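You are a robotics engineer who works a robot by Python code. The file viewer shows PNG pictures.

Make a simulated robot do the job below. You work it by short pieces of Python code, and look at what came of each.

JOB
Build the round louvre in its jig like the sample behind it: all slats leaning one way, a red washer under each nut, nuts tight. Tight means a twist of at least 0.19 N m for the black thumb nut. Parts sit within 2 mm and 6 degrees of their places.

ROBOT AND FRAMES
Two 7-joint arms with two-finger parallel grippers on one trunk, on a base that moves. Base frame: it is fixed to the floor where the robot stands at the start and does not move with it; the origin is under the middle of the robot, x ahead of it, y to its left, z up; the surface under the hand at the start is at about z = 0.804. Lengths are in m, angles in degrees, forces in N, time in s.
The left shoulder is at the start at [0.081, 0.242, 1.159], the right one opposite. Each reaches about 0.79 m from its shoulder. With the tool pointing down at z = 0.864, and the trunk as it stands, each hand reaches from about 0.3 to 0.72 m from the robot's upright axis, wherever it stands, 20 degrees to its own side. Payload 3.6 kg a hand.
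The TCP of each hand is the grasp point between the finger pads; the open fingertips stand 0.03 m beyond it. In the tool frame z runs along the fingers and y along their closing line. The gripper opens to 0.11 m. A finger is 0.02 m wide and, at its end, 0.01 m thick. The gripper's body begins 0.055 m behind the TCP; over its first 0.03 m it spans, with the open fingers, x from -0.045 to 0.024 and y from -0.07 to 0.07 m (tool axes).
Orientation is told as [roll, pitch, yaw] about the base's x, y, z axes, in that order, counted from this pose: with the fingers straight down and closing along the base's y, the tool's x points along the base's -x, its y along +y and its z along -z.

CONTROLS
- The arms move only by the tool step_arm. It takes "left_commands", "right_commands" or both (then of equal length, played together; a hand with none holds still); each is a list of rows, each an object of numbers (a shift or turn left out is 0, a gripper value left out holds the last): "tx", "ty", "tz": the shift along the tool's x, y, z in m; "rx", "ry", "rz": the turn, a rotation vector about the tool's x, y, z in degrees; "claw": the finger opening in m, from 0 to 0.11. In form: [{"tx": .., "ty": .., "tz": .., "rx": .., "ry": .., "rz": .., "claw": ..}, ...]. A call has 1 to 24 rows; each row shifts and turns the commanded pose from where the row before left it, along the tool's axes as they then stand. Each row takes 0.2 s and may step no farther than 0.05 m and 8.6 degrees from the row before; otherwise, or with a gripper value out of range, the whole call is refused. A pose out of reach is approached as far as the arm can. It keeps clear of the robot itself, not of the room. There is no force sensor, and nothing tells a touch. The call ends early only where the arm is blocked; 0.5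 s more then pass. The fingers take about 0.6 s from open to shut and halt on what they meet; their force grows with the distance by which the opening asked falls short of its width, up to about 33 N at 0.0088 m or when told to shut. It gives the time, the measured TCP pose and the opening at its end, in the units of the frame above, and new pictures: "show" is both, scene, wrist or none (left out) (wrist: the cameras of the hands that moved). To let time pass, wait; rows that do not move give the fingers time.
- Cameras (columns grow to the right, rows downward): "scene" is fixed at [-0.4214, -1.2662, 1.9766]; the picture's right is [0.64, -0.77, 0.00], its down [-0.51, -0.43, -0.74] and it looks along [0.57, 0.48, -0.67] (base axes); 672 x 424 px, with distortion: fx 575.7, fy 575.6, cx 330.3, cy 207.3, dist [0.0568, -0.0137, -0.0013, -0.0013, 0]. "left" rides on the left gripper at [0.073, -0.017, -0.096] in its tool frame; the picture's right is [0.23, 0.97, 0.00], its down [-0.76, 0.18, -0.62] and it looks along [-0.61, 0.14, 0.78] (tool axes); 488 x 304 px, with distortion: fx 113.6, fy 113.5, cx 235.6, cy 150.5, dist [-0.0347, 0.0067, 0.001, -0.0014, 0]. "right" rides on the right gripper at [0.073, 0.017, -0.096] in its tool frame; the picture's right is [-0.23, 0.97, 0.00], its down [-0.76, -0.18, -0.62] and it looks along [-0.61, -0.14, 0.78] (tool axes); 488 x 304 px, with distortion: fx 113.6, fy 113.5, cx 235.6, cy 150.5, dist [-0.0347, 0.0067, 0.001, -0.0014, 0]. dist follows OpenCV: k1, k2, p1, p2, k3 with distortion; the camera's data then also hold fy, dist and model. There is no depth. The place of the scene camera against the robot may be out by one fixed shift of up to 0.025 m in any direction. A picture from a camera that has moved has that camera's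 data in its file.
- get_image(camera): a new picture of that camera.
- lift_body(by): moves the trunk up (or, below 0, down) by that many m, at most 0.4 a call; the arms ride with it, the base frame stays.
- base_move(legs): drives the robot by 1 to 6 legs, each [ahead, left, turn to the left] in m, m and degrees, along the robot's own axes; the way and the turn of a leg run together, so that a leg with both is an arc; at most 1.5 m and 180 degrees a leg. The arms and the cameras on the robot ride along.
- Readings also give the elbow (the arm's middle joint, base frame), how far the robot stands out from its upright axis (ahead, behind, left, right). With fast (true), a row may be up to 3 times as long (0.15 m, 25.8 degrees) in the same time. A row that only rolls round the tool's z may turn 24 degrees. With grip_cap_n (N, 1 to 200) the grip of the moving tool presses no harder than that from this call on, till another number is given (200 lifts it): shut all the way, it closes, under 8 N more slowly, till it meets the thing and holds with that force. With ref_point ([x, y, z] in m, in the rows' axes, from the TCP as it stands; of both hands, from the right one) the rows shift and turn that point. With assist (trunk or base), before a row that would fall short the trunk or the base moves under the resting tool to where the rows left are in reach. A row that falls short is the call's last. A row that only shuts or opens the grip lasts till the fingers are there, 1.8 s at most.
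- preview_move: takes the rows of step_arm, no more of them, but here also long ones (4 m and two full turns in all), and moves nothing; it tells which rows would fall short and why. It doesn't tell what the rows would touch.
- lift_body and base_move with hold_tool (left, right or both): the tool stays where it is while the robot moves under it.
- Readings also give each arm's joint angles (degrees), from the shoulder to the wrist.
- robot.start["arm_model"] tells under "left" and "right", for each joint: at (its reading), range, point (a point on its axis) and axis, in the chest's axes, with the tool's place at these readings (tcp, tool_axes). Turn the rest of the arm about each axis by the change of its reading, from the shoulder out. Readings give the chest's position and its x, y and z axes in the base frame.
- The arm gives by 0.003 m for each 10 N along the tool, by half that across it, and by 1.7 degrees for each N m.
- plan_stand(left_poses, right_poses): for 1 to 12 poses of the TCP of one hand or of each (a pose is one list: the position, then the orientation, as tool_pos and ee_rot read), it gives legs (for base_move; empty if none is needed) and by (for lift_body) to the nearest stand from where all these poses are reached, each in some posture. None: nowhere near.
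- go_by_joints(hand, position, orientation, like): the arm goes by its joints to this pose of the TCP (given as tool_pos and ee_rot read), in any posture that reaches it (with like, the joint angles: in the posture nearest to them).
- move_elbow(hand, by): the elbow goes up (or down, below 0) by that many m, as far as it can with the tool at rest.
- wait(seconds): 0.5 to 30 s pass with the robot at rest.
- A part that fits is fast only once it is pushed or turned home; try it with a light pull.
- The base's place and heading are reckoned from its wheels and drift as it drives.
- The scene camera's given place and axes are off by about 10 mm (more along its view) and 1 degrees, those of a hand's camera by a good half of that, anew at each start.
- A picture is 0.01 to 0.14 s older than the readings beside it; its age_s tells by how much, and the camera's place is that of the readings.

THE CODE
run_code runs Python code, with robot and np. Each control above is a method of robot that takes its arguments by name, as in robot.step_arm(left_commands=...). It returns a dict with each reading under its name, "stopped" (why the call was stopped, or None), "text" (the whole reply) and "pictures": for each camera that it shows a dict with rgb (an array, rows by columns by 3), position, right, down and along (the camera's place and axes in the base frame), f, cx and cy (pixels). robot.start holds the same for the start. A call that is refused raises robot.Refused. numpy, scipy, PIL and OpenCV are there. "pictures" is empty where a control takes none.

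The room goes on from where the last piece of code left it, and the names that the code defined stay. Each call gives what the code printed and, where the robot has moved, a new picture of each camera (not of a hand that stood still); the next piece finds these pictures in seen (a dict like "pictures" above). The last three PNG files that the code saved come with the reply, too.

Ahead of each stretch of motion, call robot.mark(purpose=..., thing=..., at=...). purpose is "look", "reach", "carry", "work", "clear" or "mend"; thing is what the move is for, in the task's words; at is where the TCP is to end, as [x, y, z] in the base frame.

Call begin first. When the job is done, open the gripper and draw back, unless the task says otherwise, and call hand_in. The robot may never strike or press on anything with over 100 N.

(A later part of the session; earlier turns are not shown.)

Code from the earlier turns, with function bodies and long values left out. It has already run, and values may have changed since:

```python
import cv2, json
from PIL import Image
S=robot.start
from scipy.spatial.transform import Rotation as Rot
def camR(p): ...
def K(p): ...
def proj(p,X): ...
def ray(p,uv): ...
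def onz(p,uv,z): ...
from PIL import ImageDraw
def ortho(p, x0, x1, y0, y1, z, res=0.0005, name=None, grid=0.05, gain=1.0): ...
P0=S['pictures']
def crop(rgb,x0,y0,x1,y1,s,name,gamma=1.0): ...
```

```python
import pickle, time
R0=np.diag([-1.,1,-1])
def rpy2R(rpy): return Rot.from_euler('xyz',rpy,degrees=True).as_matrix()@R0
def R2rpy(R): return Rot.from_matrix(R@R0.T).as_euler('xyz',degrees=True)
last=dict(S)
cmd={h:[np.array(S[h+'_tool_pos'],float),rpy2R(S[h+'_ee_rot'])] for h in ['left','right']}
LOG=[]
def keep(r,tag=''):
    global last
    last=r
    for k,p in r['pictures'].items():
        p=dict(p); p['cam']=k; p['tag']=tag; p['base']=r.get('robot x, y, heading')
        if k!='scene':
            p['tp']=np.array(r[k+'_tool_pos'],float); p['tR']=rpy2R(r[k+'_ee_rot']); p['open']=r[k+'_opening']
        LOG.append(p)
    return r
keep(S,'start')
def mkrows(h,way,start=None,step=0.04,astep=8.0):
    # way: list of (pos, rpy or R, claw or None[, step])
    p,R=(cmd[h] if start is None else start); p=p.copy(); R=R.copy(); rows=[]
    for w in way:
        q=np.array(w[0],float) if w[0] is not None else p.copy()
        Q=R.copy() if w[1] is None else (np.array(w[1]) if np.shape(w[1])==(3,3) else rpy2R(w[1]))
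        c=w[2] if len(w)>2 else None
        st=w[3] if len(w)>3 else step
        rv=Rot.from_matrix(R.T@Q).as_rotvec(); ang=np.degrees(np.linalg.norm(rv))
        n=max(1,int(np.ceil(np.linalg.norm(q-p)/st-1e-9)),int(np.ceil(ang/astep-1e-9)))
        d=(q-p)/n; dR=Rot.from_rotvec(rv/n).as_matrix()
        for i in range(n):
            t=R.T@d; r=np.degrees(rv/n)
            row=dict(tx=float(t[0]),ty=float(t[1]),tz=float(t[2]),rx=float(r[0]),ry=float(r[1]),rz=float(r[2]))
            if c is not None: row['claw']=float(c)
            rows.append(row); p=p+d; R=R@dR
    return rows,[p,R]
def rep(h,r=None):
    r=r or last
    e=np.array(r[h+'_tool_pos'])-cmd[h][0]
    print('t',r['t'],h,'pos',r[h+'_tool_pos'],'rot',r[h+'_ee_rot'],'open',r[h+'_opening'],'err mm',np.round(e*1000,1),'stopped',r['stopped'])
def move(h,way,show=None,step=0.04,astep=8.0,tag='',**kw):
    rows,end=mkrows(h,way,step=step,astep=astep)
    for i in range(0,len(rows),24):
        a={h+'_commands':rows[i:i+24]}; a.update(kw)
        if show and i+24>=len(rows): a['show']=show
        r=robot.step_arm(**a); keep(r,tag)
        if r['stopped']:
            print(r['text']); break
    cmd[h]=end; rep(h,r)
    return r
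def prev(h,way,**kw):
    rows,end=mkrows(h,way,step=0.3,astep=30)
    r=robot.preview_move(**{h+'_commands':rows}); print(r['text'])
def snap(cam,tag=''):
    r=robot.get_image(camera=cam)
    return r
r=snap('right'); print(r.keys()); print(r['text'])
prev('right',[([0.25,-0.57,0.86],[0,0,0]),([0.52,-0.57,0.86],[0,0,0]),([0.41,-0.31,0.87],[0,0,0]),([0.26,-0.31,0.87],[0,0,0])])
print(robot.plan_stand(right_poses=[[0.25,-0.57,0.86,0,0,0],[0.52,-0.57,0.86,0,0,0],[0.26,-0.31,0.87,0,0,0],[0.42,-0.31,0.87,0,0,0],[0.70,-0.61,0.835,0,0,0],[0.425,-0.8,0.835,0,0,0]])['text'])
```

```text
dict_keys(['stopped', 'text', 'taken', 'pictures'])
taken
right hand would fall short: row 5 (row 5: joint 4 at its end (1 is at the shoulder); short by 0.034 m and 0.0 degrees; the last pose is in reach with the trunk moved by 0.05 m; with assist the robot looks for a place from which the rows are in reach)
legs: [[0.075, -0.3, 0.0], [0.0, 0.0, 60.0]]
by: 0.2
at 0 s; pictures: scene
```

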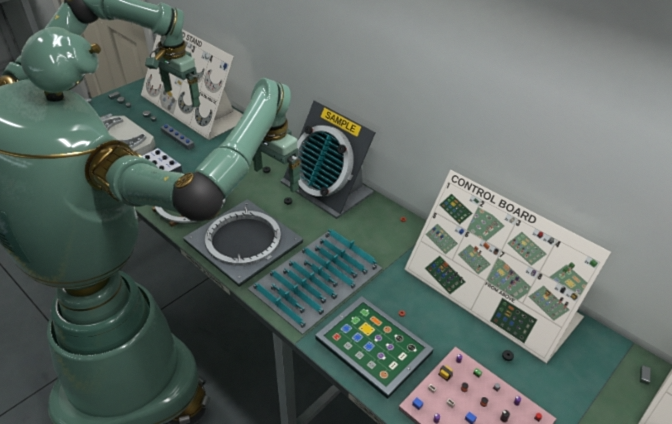

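```python
from scipy.optimize import least_squares
AM=S['arm_model']
def fk(h,q):
    m=AM[h]; R=np.eye(3); t=np.zeros(3); pts=[]
    for i in range(7):
        a=np.array(m['axis'][i]); a=a/np.linalg.norm(a); p=np.array(m['point'][i])
        pts.append(R@p+t)
        Ri=Rot.from_rotvec(a*np.radians(q[i]-m['at'][i])).as_matrix()
        t=R@(p-Ri@p)+t; R=R@Ri
    return R@np.array(m['tcp'])+t, R@np.array(m['tool_axes']).T, pts
def fkb(h,q,r=None):
    r=r or last; C=np.array(r['chest axes']).T; c=np.array(r['chest position'])
    p,R,pts=fk(h,q); return C@p+c, C@R, [C@x+c for x in pts]
print(fkb('right',S['right_joint angles'],S)[:2])
for q4 in [2,20,40,60,90,114,130,144]:
    q=list(S['right_joint angles']); q[3]=q4
    pts=fk('right',q)[2]; print(q4,np.linalg.norm(pts[5]-pts[1]))
print(np.round(fkb('right',S['right_joint angles'],S)[2],3))
ps=P0['scene']
print('leg',onz(ps,[[278,335],[290,338]],0.77), onz(ps,[[290,423]],0.3))
print('nut far',onz(ps,[[508,355]],0.812),onz(P0['right'],[[124,154.5]],0.812))
```

```text
(array([ 0.34037247, -0.4556872 ,  1.13468358]), array([[-9.99927996e-01,  2.75130715e-04,  9.48368112e-04],
       [ 2.95638360e-04,  9.99999736e-01, -8.46817104e-04],
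       [-9.48588894e-04, -8.53284039e-04, -9.99927819e-01]]))
2 0.60088419841541
20 0.6009871453017424
40 0.5837854639340412
60 0.5488776419168933
90 0.46579283106692493
114 0.37622310167969963
130 0.30719319316147436
144 0.2419549516883105
[[ 0.081 -0.173  1.158]
 [ 0.081 -0.241  1.158]
 [ 0.069 -0.328  1.188]
 [ 0.067 -0.534  1.269]
 [ 0.16  -0.526  1.295]
 [ 0.34  -0.456  1.325]
 [ 0.34  -0.456  1.27 ]]
leg [[ 0.14823856 -0.61583916  0.77      ]
 [ 0.16098216 -0.64492243  0.77      ]] [[ 0.16353911 -0.61343395  0.3       ]]
nut far [[ 0.43515227 -1.08748842  0.812     ]] [[ 0.49277618 -1.0627094   0.812     ]]
at 0 s; pictures: none, as the robot has not moved
```

```python
def sync(h=None):
    for k in ([h] if h else ['left','right']):
        cmd[k]=[np.array(last[k+'_tool_pos'],float),rpy2R(last[k+'_ee_rot'])]
def snap(cam,tag=''):
    r=robot.get_image(camera=cam); p=dict(r['pictures'][cam]); p['cam']=cam; p['tag']=tag; p['base']=last.get('robot x, y, heading')
    if cam!='scene':
        p['tp']=np.array(last[cam+'_tool_pos'],float); p['tR']=rpy2R(last[cam+'_ee_rot']); p['open']=last[cam+'_opening']
    LOG.append(p); return p
robot.mark(purpose='reach',thing='slats in the rack',at=[0.30,-0.637,1.134])
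r=keep(robot.base_move(legs=[[-0.04,-0.18,0]])); print(r['text'])
r=keep(robot.lift_body(by=0.07)); print(r['text'])
sync()
pl=snap('left','stand1'); pr=snap('right','stand1'); ps=snap('scene','stand1')
crop(pl['rgb'],0,0,488,230,3,'a.png'); crop(pr['rgb'],0,0,488,230,3,'b.png'); crop(ps['rgb'],0,0,672,424,2,'c.png')
```

```text
t: 2.0
left_tool_pos: [0.3736, -0.1977, 1.1552]
left_ee_rot: [0.0, 0.1, 0.0]
left_opening: 0.11
left_joint angles: [132.7, 8.4, -94.0, 91.1, 158.3, -110.4, 117.4]
left_elbow: [0.3071, 0.084, 1.3294]
right_tool_pos: [0.3025, -0.6303, 1.1348]
right_ee_rot: [0.0, -0.1, 0.1]
right_opening: 0.1097
right_joint angles: [32.1, 110.5, -4.3, 114.2, 157.7, -122.4, 63.6]
right_elbow: [0.0326, -0.7123, 1.2701]
trunk travel left (down, up): [-0.275, 0.488]
robot x, y, heading: [-0.0382, -0.1764, 0.1]
stands out: [0.469, 0.303, 0.314, 0.606]
chest position: [0.0238, -0.1754, 1.1613]
chest axes: [[0.9852, 0.0016, -0.1713], [-0.0018, 1.0, -0.0006], [0.1713, 0.0009, 0.9852]]
t: 3.5
left_tool_pos: [0.3735, -0.1973, 1.2236]
left_ee_rot: [0.1, 0.2, 0.0]
left_opening: 0.11
left_joint angles: [133.6, 6.6, -102.0, 86.4, 160.5, -104.9, 107.6]
left_elbow: [0.274, 0.0745, 1.4144]
right_tool_pos: [0.3044, -0.6326, 1.2031]
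right_ee_rot: [0.3, -0.1, 0.1]
right_opening: 0.1097
right_joint angles: [16.1, 130.6, -9.8, 110.5, 157.4, -94.6, 37.9]
right_elbow: [0.0201, -0.6584, 1.4321]
trunk travel left (down, up): [-0.345, 0.418]
robot x, y, heading: [-0.038, -0.1761, 0.1]
stands out: [0.467, 0.303, 0.311, 0.553]
chest position: [0.003, -0.1759, 1.2309]
chest axes: [[0.9937, 0.0018, -0.1117], [-0.0018, 1.0, 0.0004], [0.1117, -0.0002, 0.9937]]
at 3 s; pictures: scene, right, left, a.png, b.png, c.png
```

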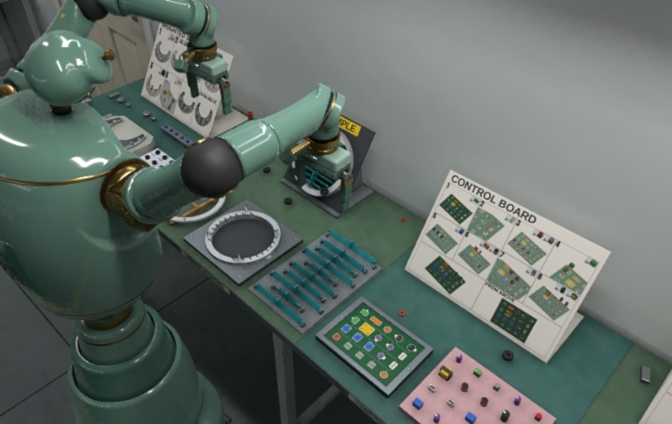

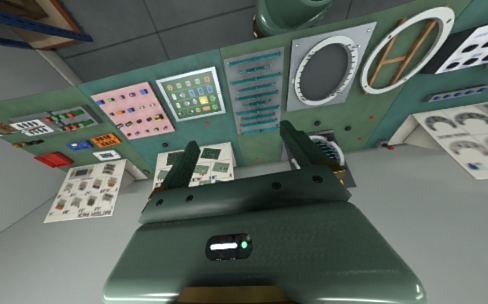

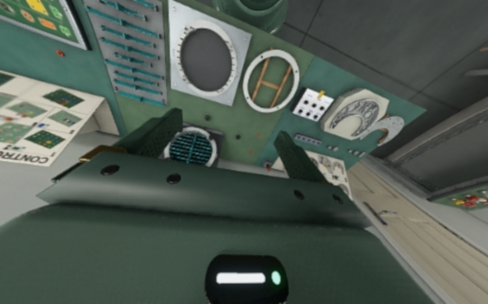

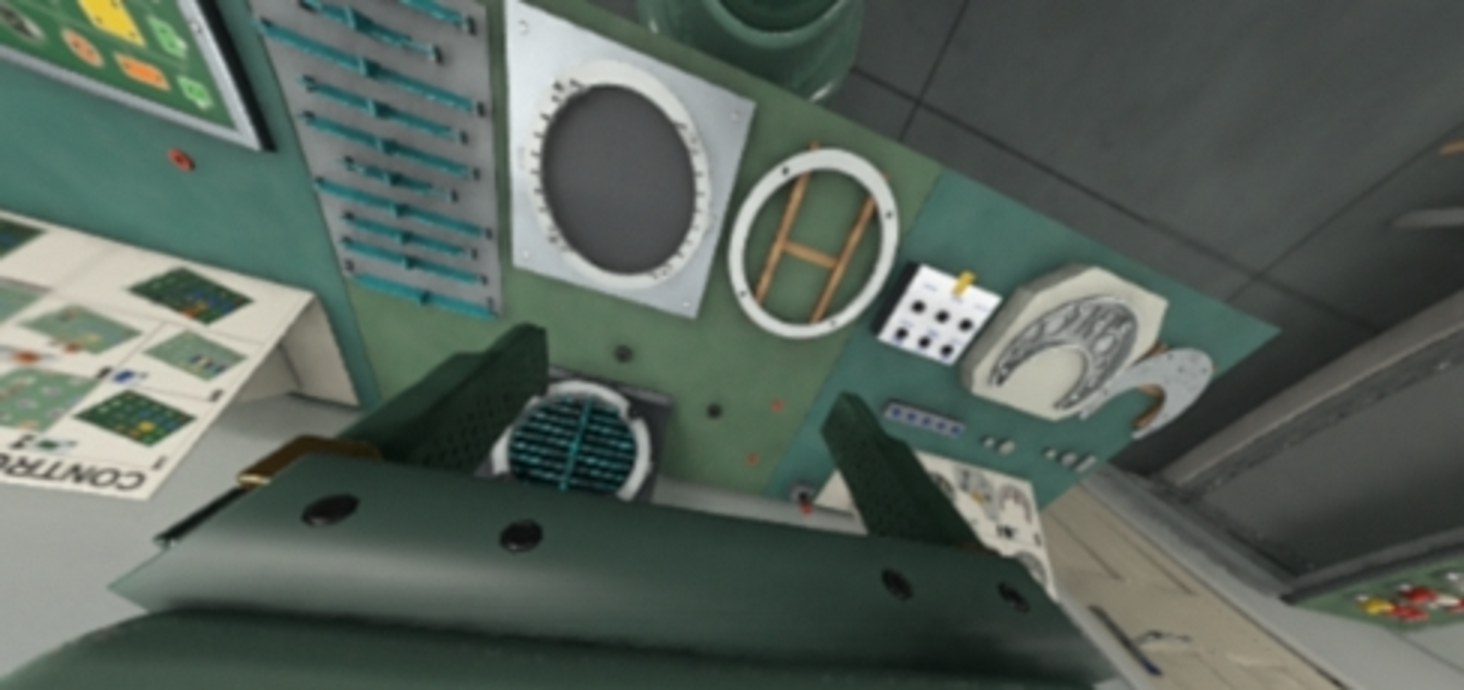

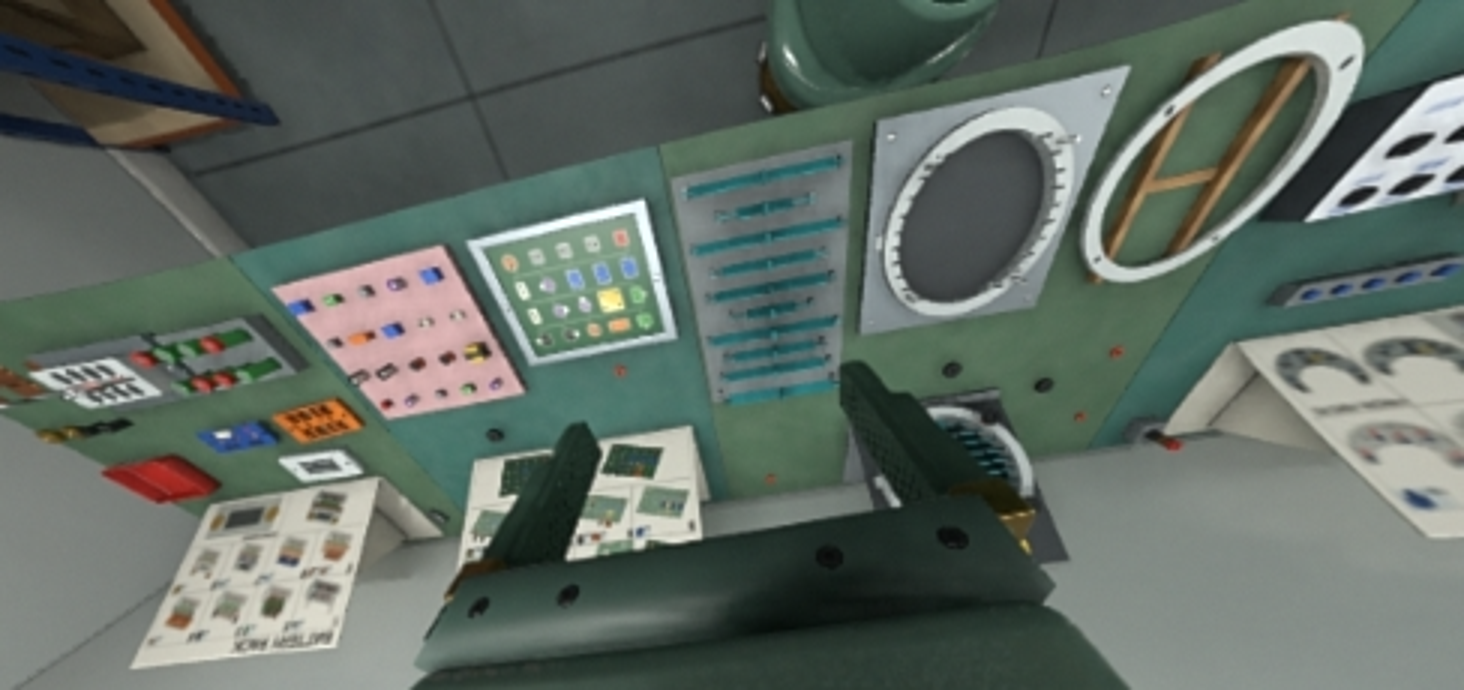

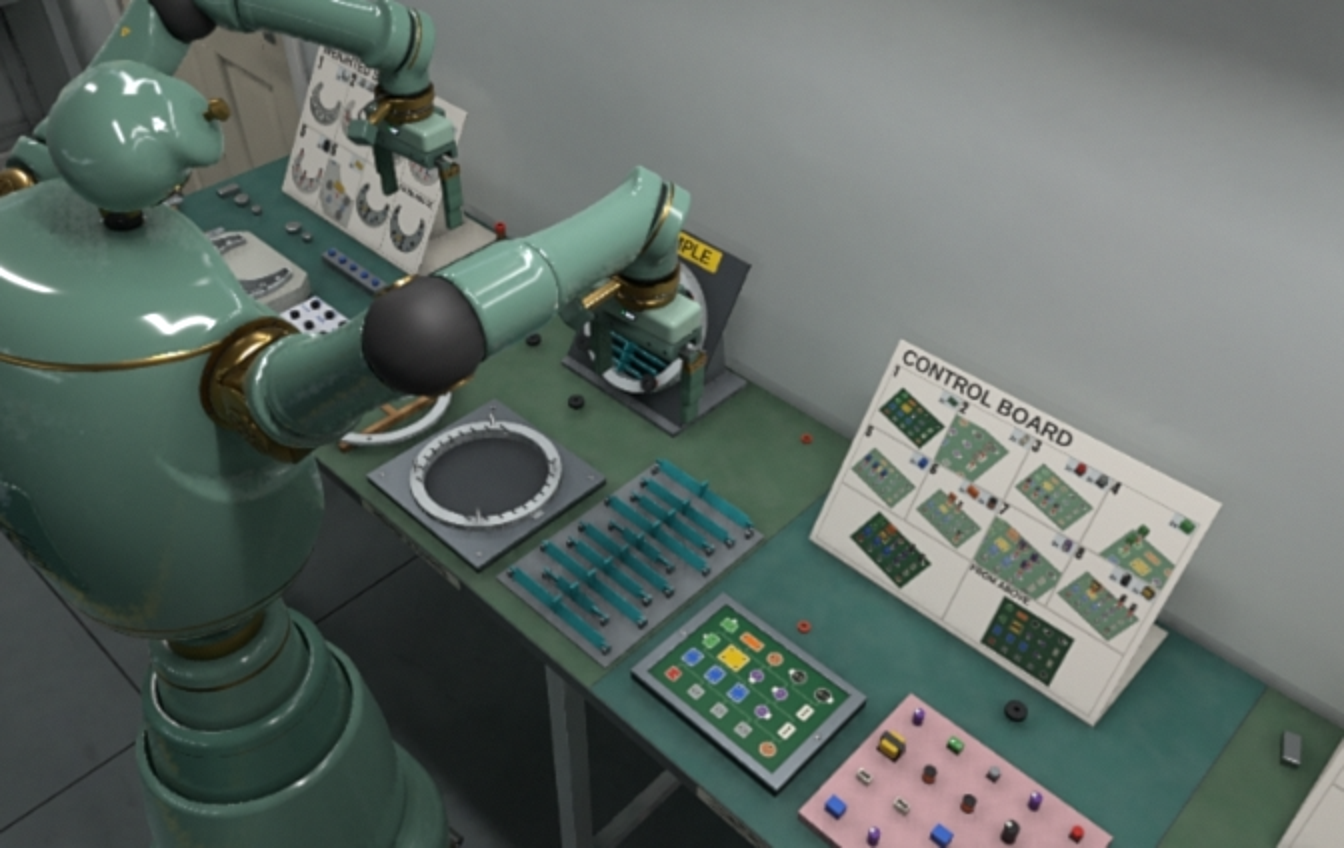

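```python
def move2(wl,wr,show=None,tag='',**kw):
    # both hands, one waypoint list each, padded to equal length
    rl,el=mkrows('left',wl); rr,er=mkrows('right',wr)
    n=max(len(rl),len(rr))
    rl+= [{}]*(n-len(rl)); rr+=[{}]*(n-len(rr))
    z=dict(tx=0.0)
    rl=[x or z for x in rl]; rr=[x or z for x in rr]
    for i in range(0,n,24):
        a=dict(left_commands=rl[i:i+24],right_commands=rr[i:i+24]); a.update(kw)
        if show and i+24>=n: a['show']=show
        r=robot.step_arm(**a); keep(r,tag)
        if r['stopped']: print(r['text']); break
    cmd['left']=el; cmd['right']=er; rep('left'); rep('right'); return r
robot.mark(purpose='reach',thing='first slat in the rack',at=[0.30,-0.55,0.99])
r=move2([([0.40,-0.02,1.12],[0,0,0],None,0.035)],[([0.30,-0.55,0.99],[0,0,0],0.04)],show='both',tag='in1')
print(r['text'])
crop(r['pictures']['right']['rgb'],100,0,488,200,4,'a.png'); crop(r['pictures']['left']['rgb'],0,0,488,230,3,'b.png')
```

```text
t 5.8 left pos [0.4001, -0.0202, 1.1219] rot [0.0, 0.2, 0.0] open 0.11 err mm [ 0.1 -0.2  1.9] stopped None
t 5.8 right pos [0.2993, -0.5485, 0.9916] rot [-0.3, -0.1, 0.2] open 0.04 err mm [-0.7  1.5  1.6] stopped None
t: 5.8
left_tool_pos: [0.4001, -0.0202, 1.1219]
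left_ee_rot: [0.0, 0.2, 0.0]
left_opening: 0.11
left_joint angles: [123.3, 37.0, -108.3, 108.9, 140.0, -98.6, 97.3]
left_elbow: [0.2634, 0.2316, 1.343]
right_tool_pos: [0.2993, -0.5485, 0.9916]
right_ee_rot: [-0.3, -0.1, 0.2]
right_opening: 0.04
right_joint angles: [-18.7, 120.2, -0.4, 129.6, 111.6, -60.6, 60.9]
right_elbow: [0.1153, -0.6862, 1.3565]
left joints allow a turn about the tool's z of: [310.0, -100.0]
right joints allow a turn about the tool's z of: [130.0, -240.0]
trunk travel left (down, up): [-0.345, 0.418]
robot x, y, heading: [-0.0381, -0.1761, 0.1]
stands out: [0.493, 0.303, 0.476, 0.59]
chest position: [0.0025, -0.1752, 1.2314]
chest axes: [[0.9938, 0.0017, -0.111], [-0.0017, 1.0, 0.0001], [0.111, 0.0001, 0.9938]]
at 6 s; pictures: scene, right, left, a.png, b.png
```

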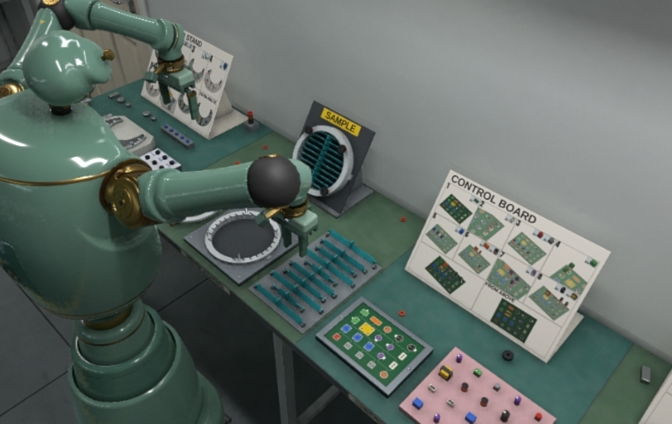

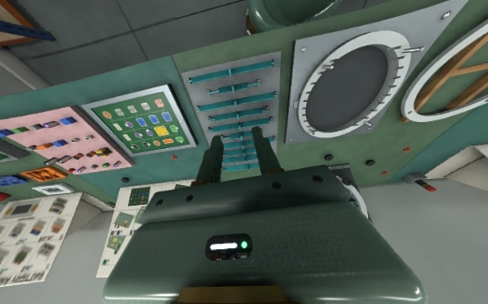

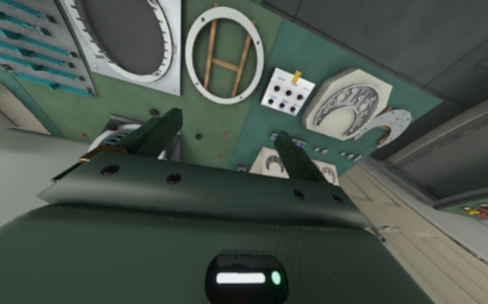

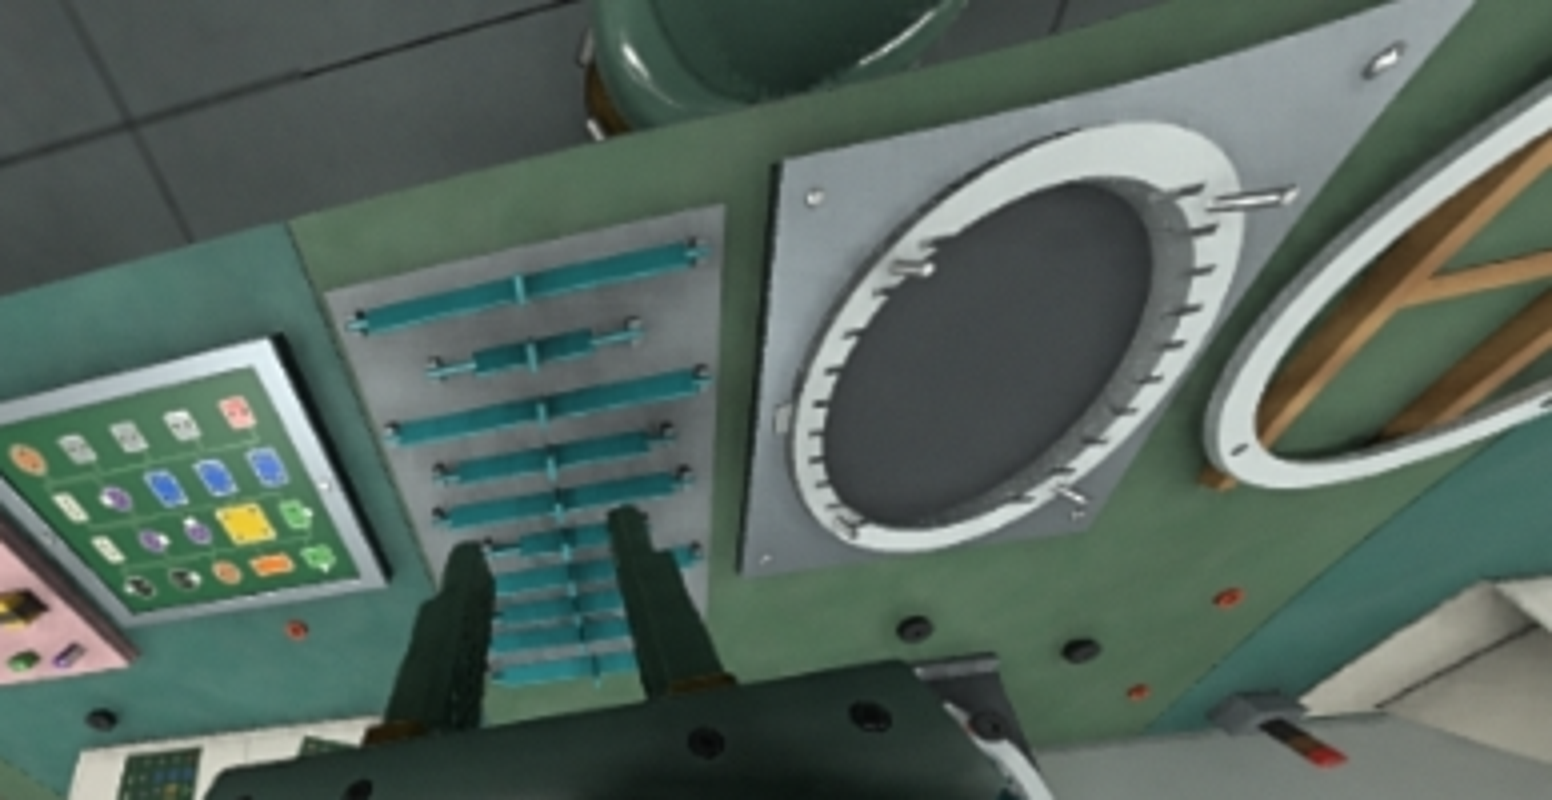

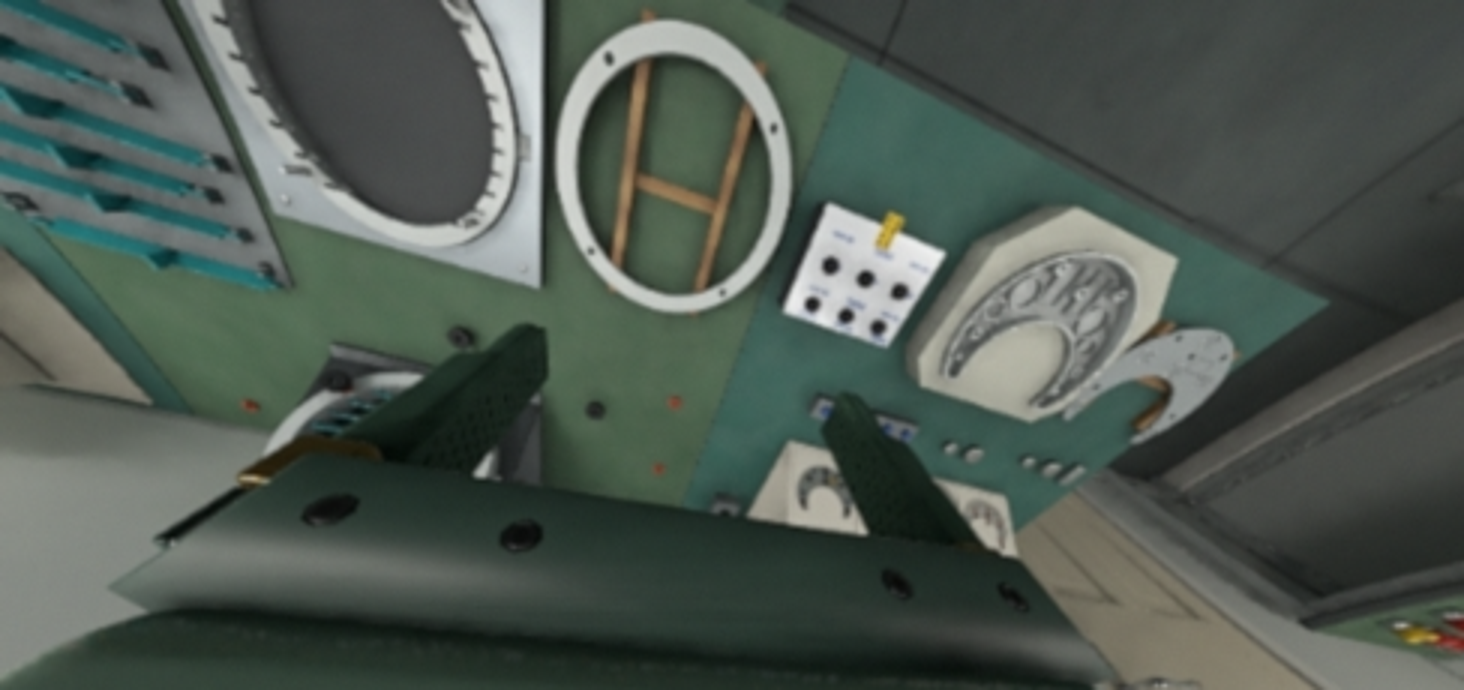

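```python
pr=LOG[-2] if LOG[-2]['cam']=='right' else [p for p in LOG if p['cam']=='right'][-1]
def lastpic(c): return [p for p in LOG if p['cam']==c][-1]
pr=lastpic('right'); ps=lastpic('scene')
ortho(pr,0.2,0.56,-0.70,-0.18,0.825,0.00035,'a.png',0.05,1.3)
crop(ps['rgb'],70,60,400,260,4,'b.png',0.8)
crop(ps['rgb'],390,260,672,424,5,'c.png',0.8)
```

```text
at 6 s; pictures: a.png, b.png, c.png
```

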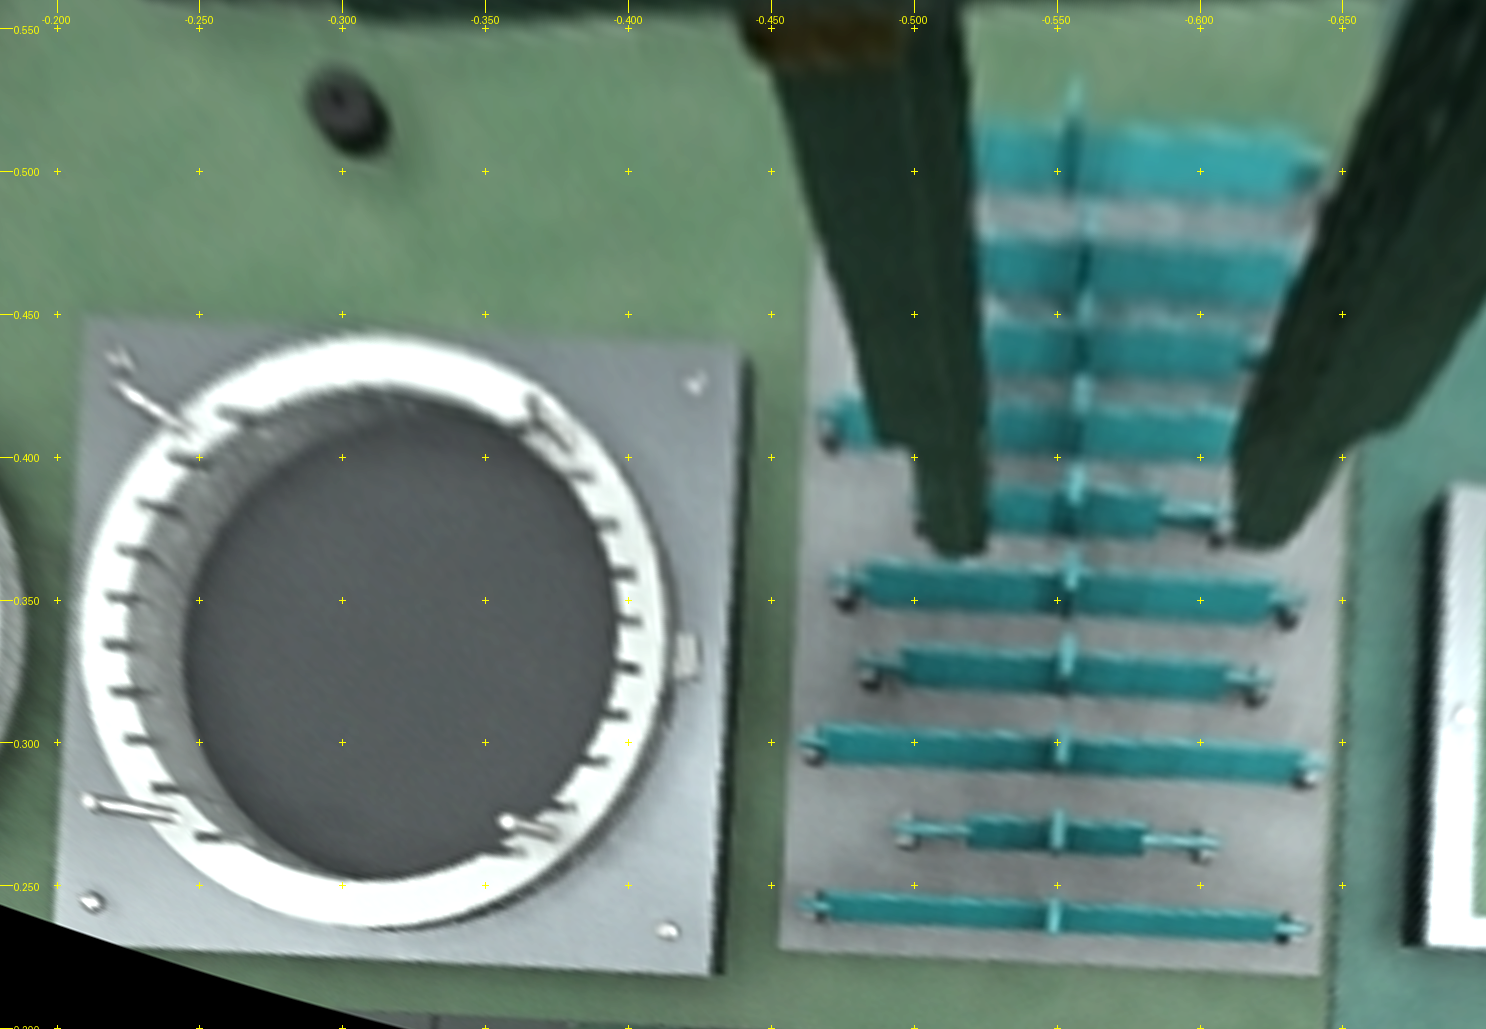

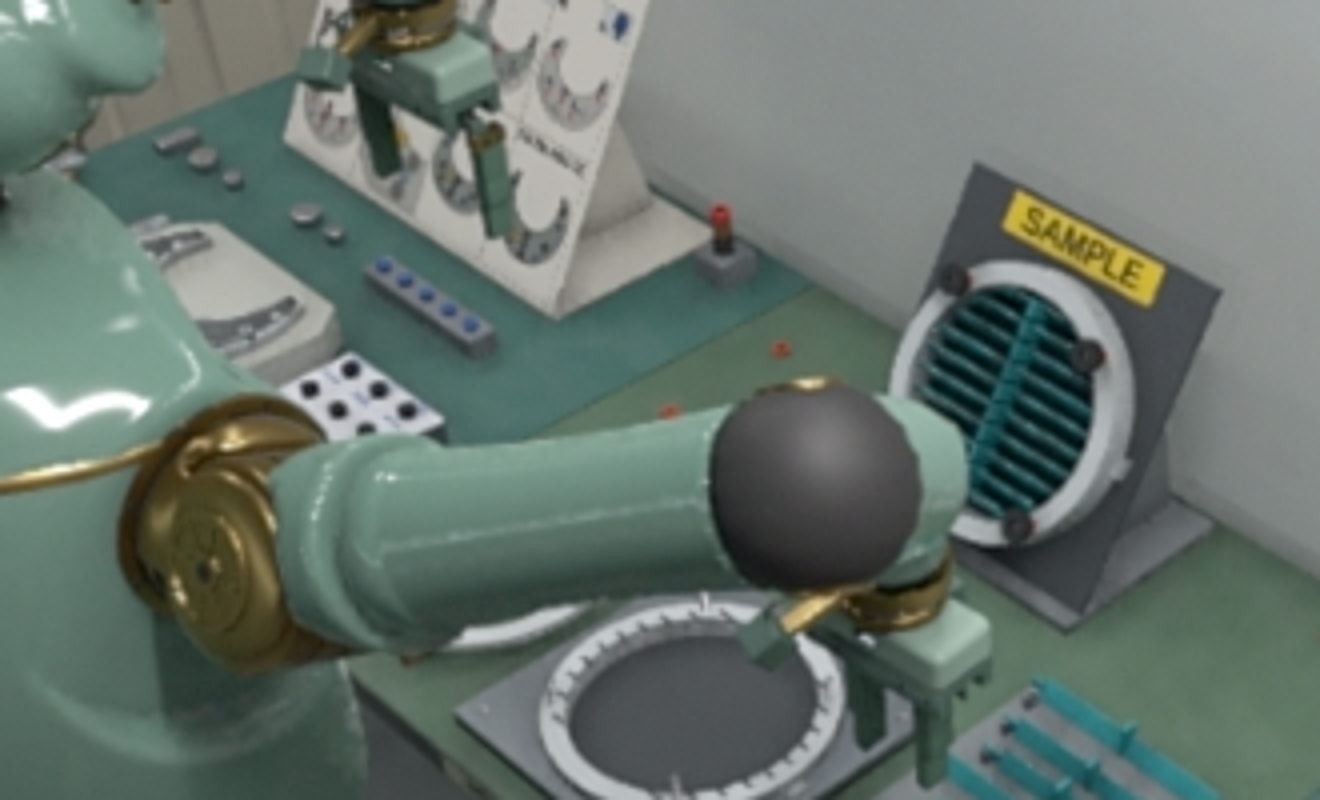

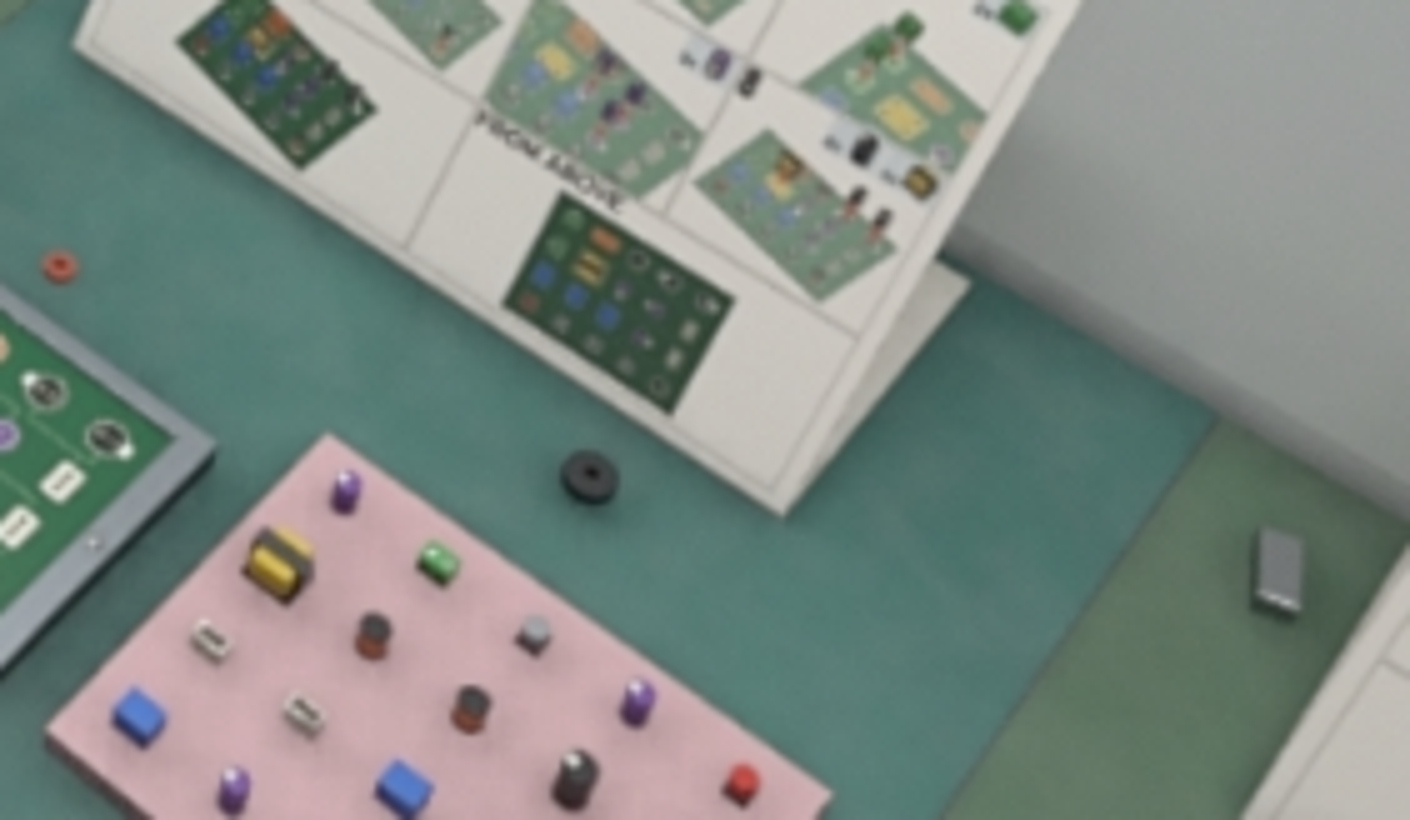

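```python
robot.mark(purpose='reach',thing='shortest slat',at=[0.375,-0.556,0.905])
r=move('right',[([0.375,-0.556,0.905],[0,0,-2.5],0.03)],show='wrist',tag='over6')
print(r['text'])
pr=lastpic('right')
crop(pr['rgb'],130,0,400,200,5,'a.png',0.8)
ortho(pr,0.2,0.56,-0.70,-0.18,0.825,0.00035,'b.png',0.05,1.2)
```

```text
t 7.0 right pos [0.3726, -0.5553, 0.9055] rot [-0.5, 0.1, -2.7] open 0.03 err mm [-2.4  0.7  0.5] stopped None
t: 7.0
left_tool_pos: [0.3996, -0.0203, 1.1223]
left_ee_rot: [0.0, 0.1, 0.0]
left_opening: 0.11
left_joint angles: [123.3, 37.0, -108.3, 108.9, 140.0, -98.7, 97.3]
left_elbow: [0.2619, 0.2307, 1.344]
right_tool_pos: [0.3726, -0.5553, 0.9055]
right_ee_rot: [-0.5, 0.1, -2.7]
right_opening: 0.03
right_joint angles: [-52.4, 127.8, 18.1, 108.2, 110.1, -48.6, 56.0]
right_elbow: [0.2044, -0.6577, 1.3096]
right joints allow a turn about the tool's z of: [130.0, -230.0]
trunk travel left (down, up): [-0.345, 0.418]
robot x, y, heading: [-0.0381, -0.1761, 0.1]
stands out: [0.492, 0.303, 0.476, 0.56]
chest position: [0.003, -0.1763, 1.2302]
chest axes: [[0.9939, 0.0016, -0.1104], [-0.0016, 1.0, 0.0], [0.1104, 0.0002, 0.9939]]
at 7 s; pictures: scene, right, a.png, b.png
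```

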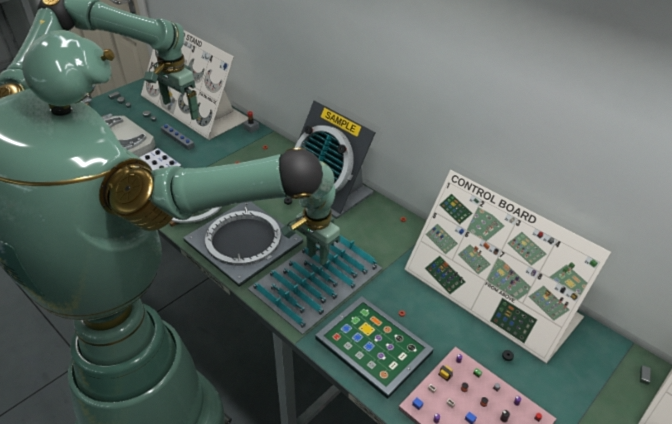

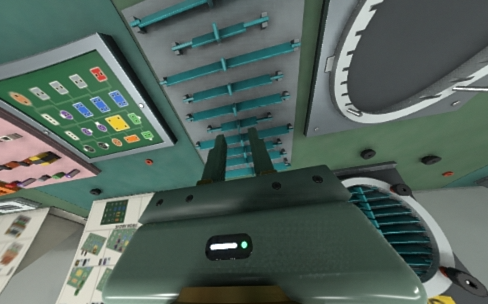

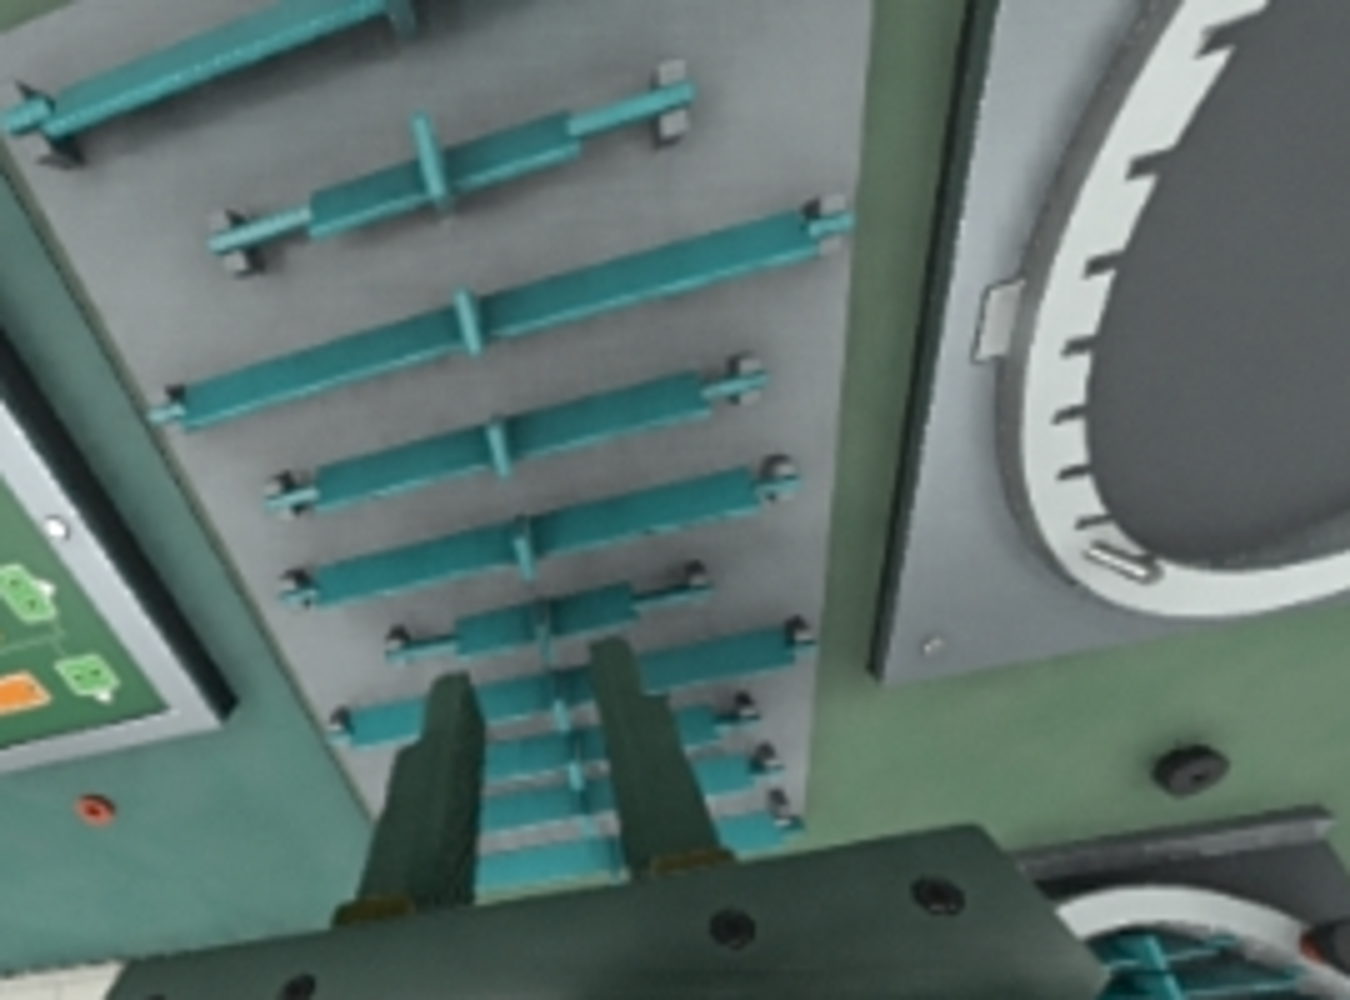

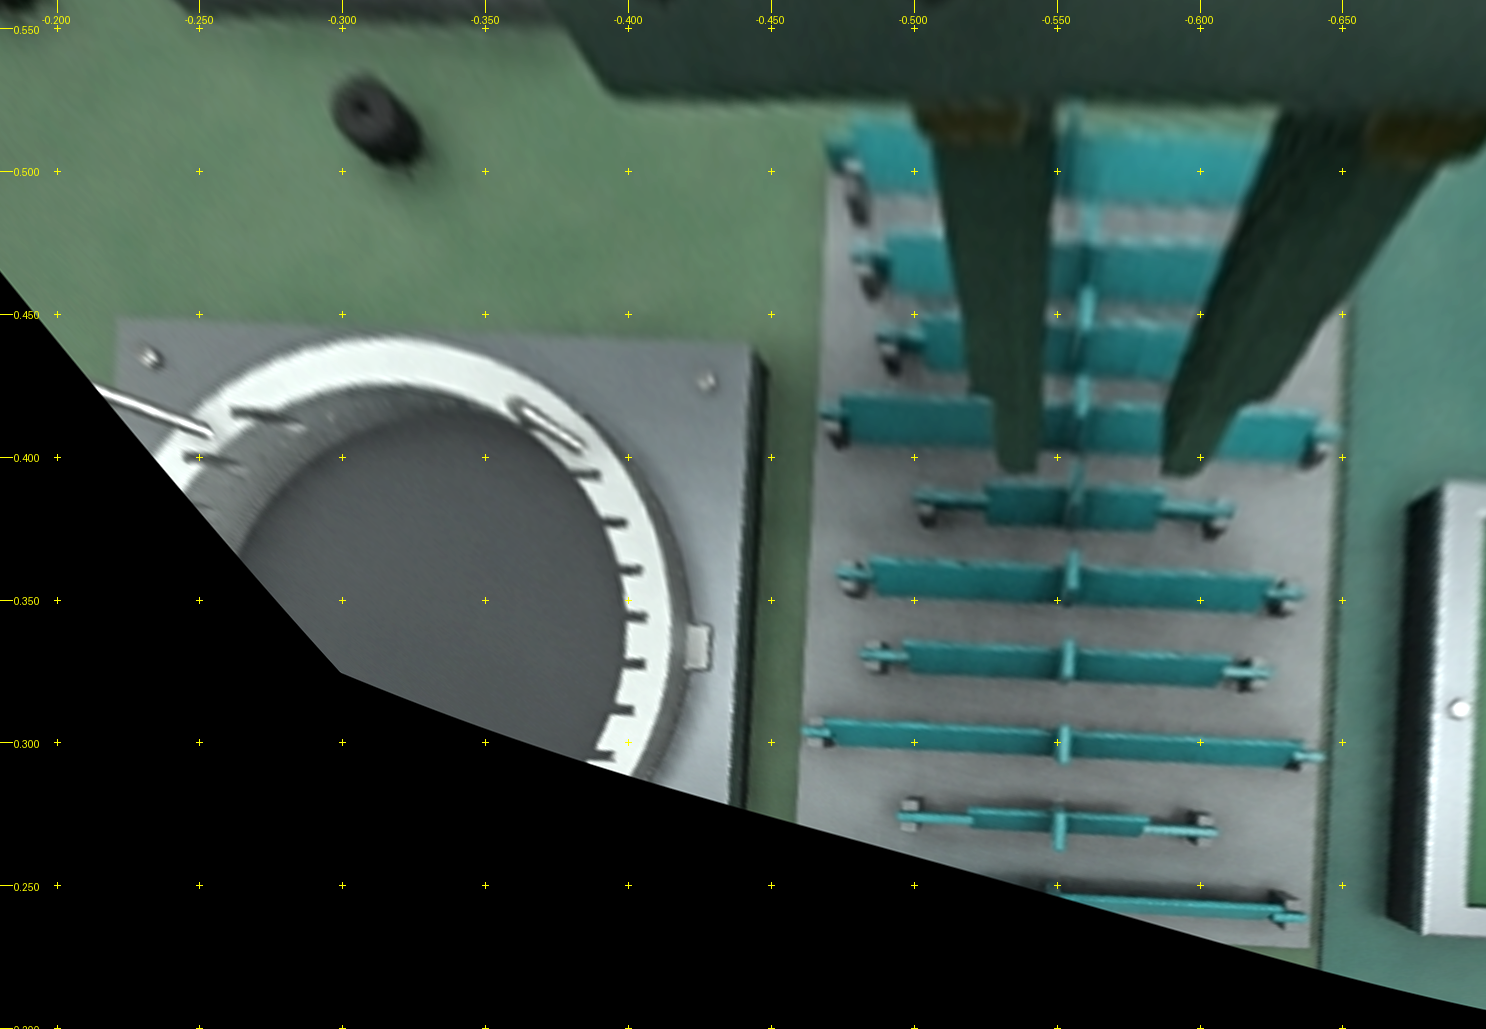

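```python
RP=[p for p in LOG if p['cam']=='right']
for p in RP:
    Rc=camR(p); print(p['tag'],p['open'],np.round(p['tR'].T@(p['position']-p['tp']),4),np.round(Rc@p['tR'],4).tolist())
def zoom(p,x0,y0,x1,y1,s,gamma=1.0,pts=None,tick=5,lines=None):
    a=p['rgb'][y0:y1,x0:x1].astype(float)/255
    a=(a**gamma*255).astype(np.uint8)
    I=Image.fromarray(a).resize(((x1-x0)*s,(y1-y0)*s),Image.BICUBIC); D=ImageDraw.Draw(I)
    f=lambda u,v:((u-x0+.5)*s,(v-y0+.5)*s)
    if tick:
        for u in range(-(-x0//tick)*tick,x1,tick):
            c=f(u,0)[0]; D.line([(c,0),(c,6)],fill=(255,255,0)); 
            if u%(2*tick)==0: D.text((c-8,7),str(u),fill=(255,255,0))
        for v in range(-(-y0//tick)*tick,y1,tick):
            c=f(0,v)[1]; D.line([(0,c),(6,c)],fill=(255,255,0)); 
            if v%(2*tick)==0: D.text((8,c-5),str(v),fill=(255,255,0))
    if pts is not None:
        for u,v in np.reshape(pts,(-1,2)):
            a,b=f(u,v); D.ellipse([a-2,b-2,a+2,b+2],outline=(255,0,0))
    if lines is not None:
        for L in lines: D.line([f(*q) for q in L],fill=(255,0,0))
    return I
def tile(ims,name,cols=1):
    w=max(i.width for i in ims); h=max(i.height for i in ims); rows=-(-len(ims)//cols)
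    T=Image.new('RGB',(w*cols,h*rows))
    for k,i in enumerate(ims): T.paste(i,((k%cols)*w,(k//cols)*h))
    T.save(name)
ims=[]
for p in [RP[1],RP[2],RP[3]]:
    o=p['open']/2
    X=np.array([[sx*0.01,sy*o,z] for sy in (-1,1) for sx in (-1,1) for z in (0.03,0.0)])
    ims.append(zoom(p,175,112,305,170,10,0.55,proj(p,p['tp']+X@p['tR'].T)))
tile(ims,'a.png')
```

```text
start 0.1097 [ 0.071   0.0161 -0.0966] [[-0.2264, 0.974, 0.0011], [-0.7632, -0.1766, -0.6215], [-0.6052, -0.1416, 0.7834]]
stand1 0.1097 [ 0.0733  0.0169 -0.0957] [[-0.2276, 0.9738, -0.0005], [-0.7614, -0.1783, -0.6233], [-0.607, -0.1415, 0.782]]
in1 0.04 [ 0.0724  0.0159 -0.0957] [[-0.2282, 0.9736, 0.001], [-0.7619, -0.1779, -0.6228], [-0.6062, -0.1429, 0.7824]]
over6 0.03 [ 0.0717  0.0153 -0.095 ] [[-0.2248, 0.9744, -0.0018], [-0.7616, -0.1769, -0.6235], [-0.6078, -0.1388, 0.7818]]
at 7 s; pictures: a.png
```

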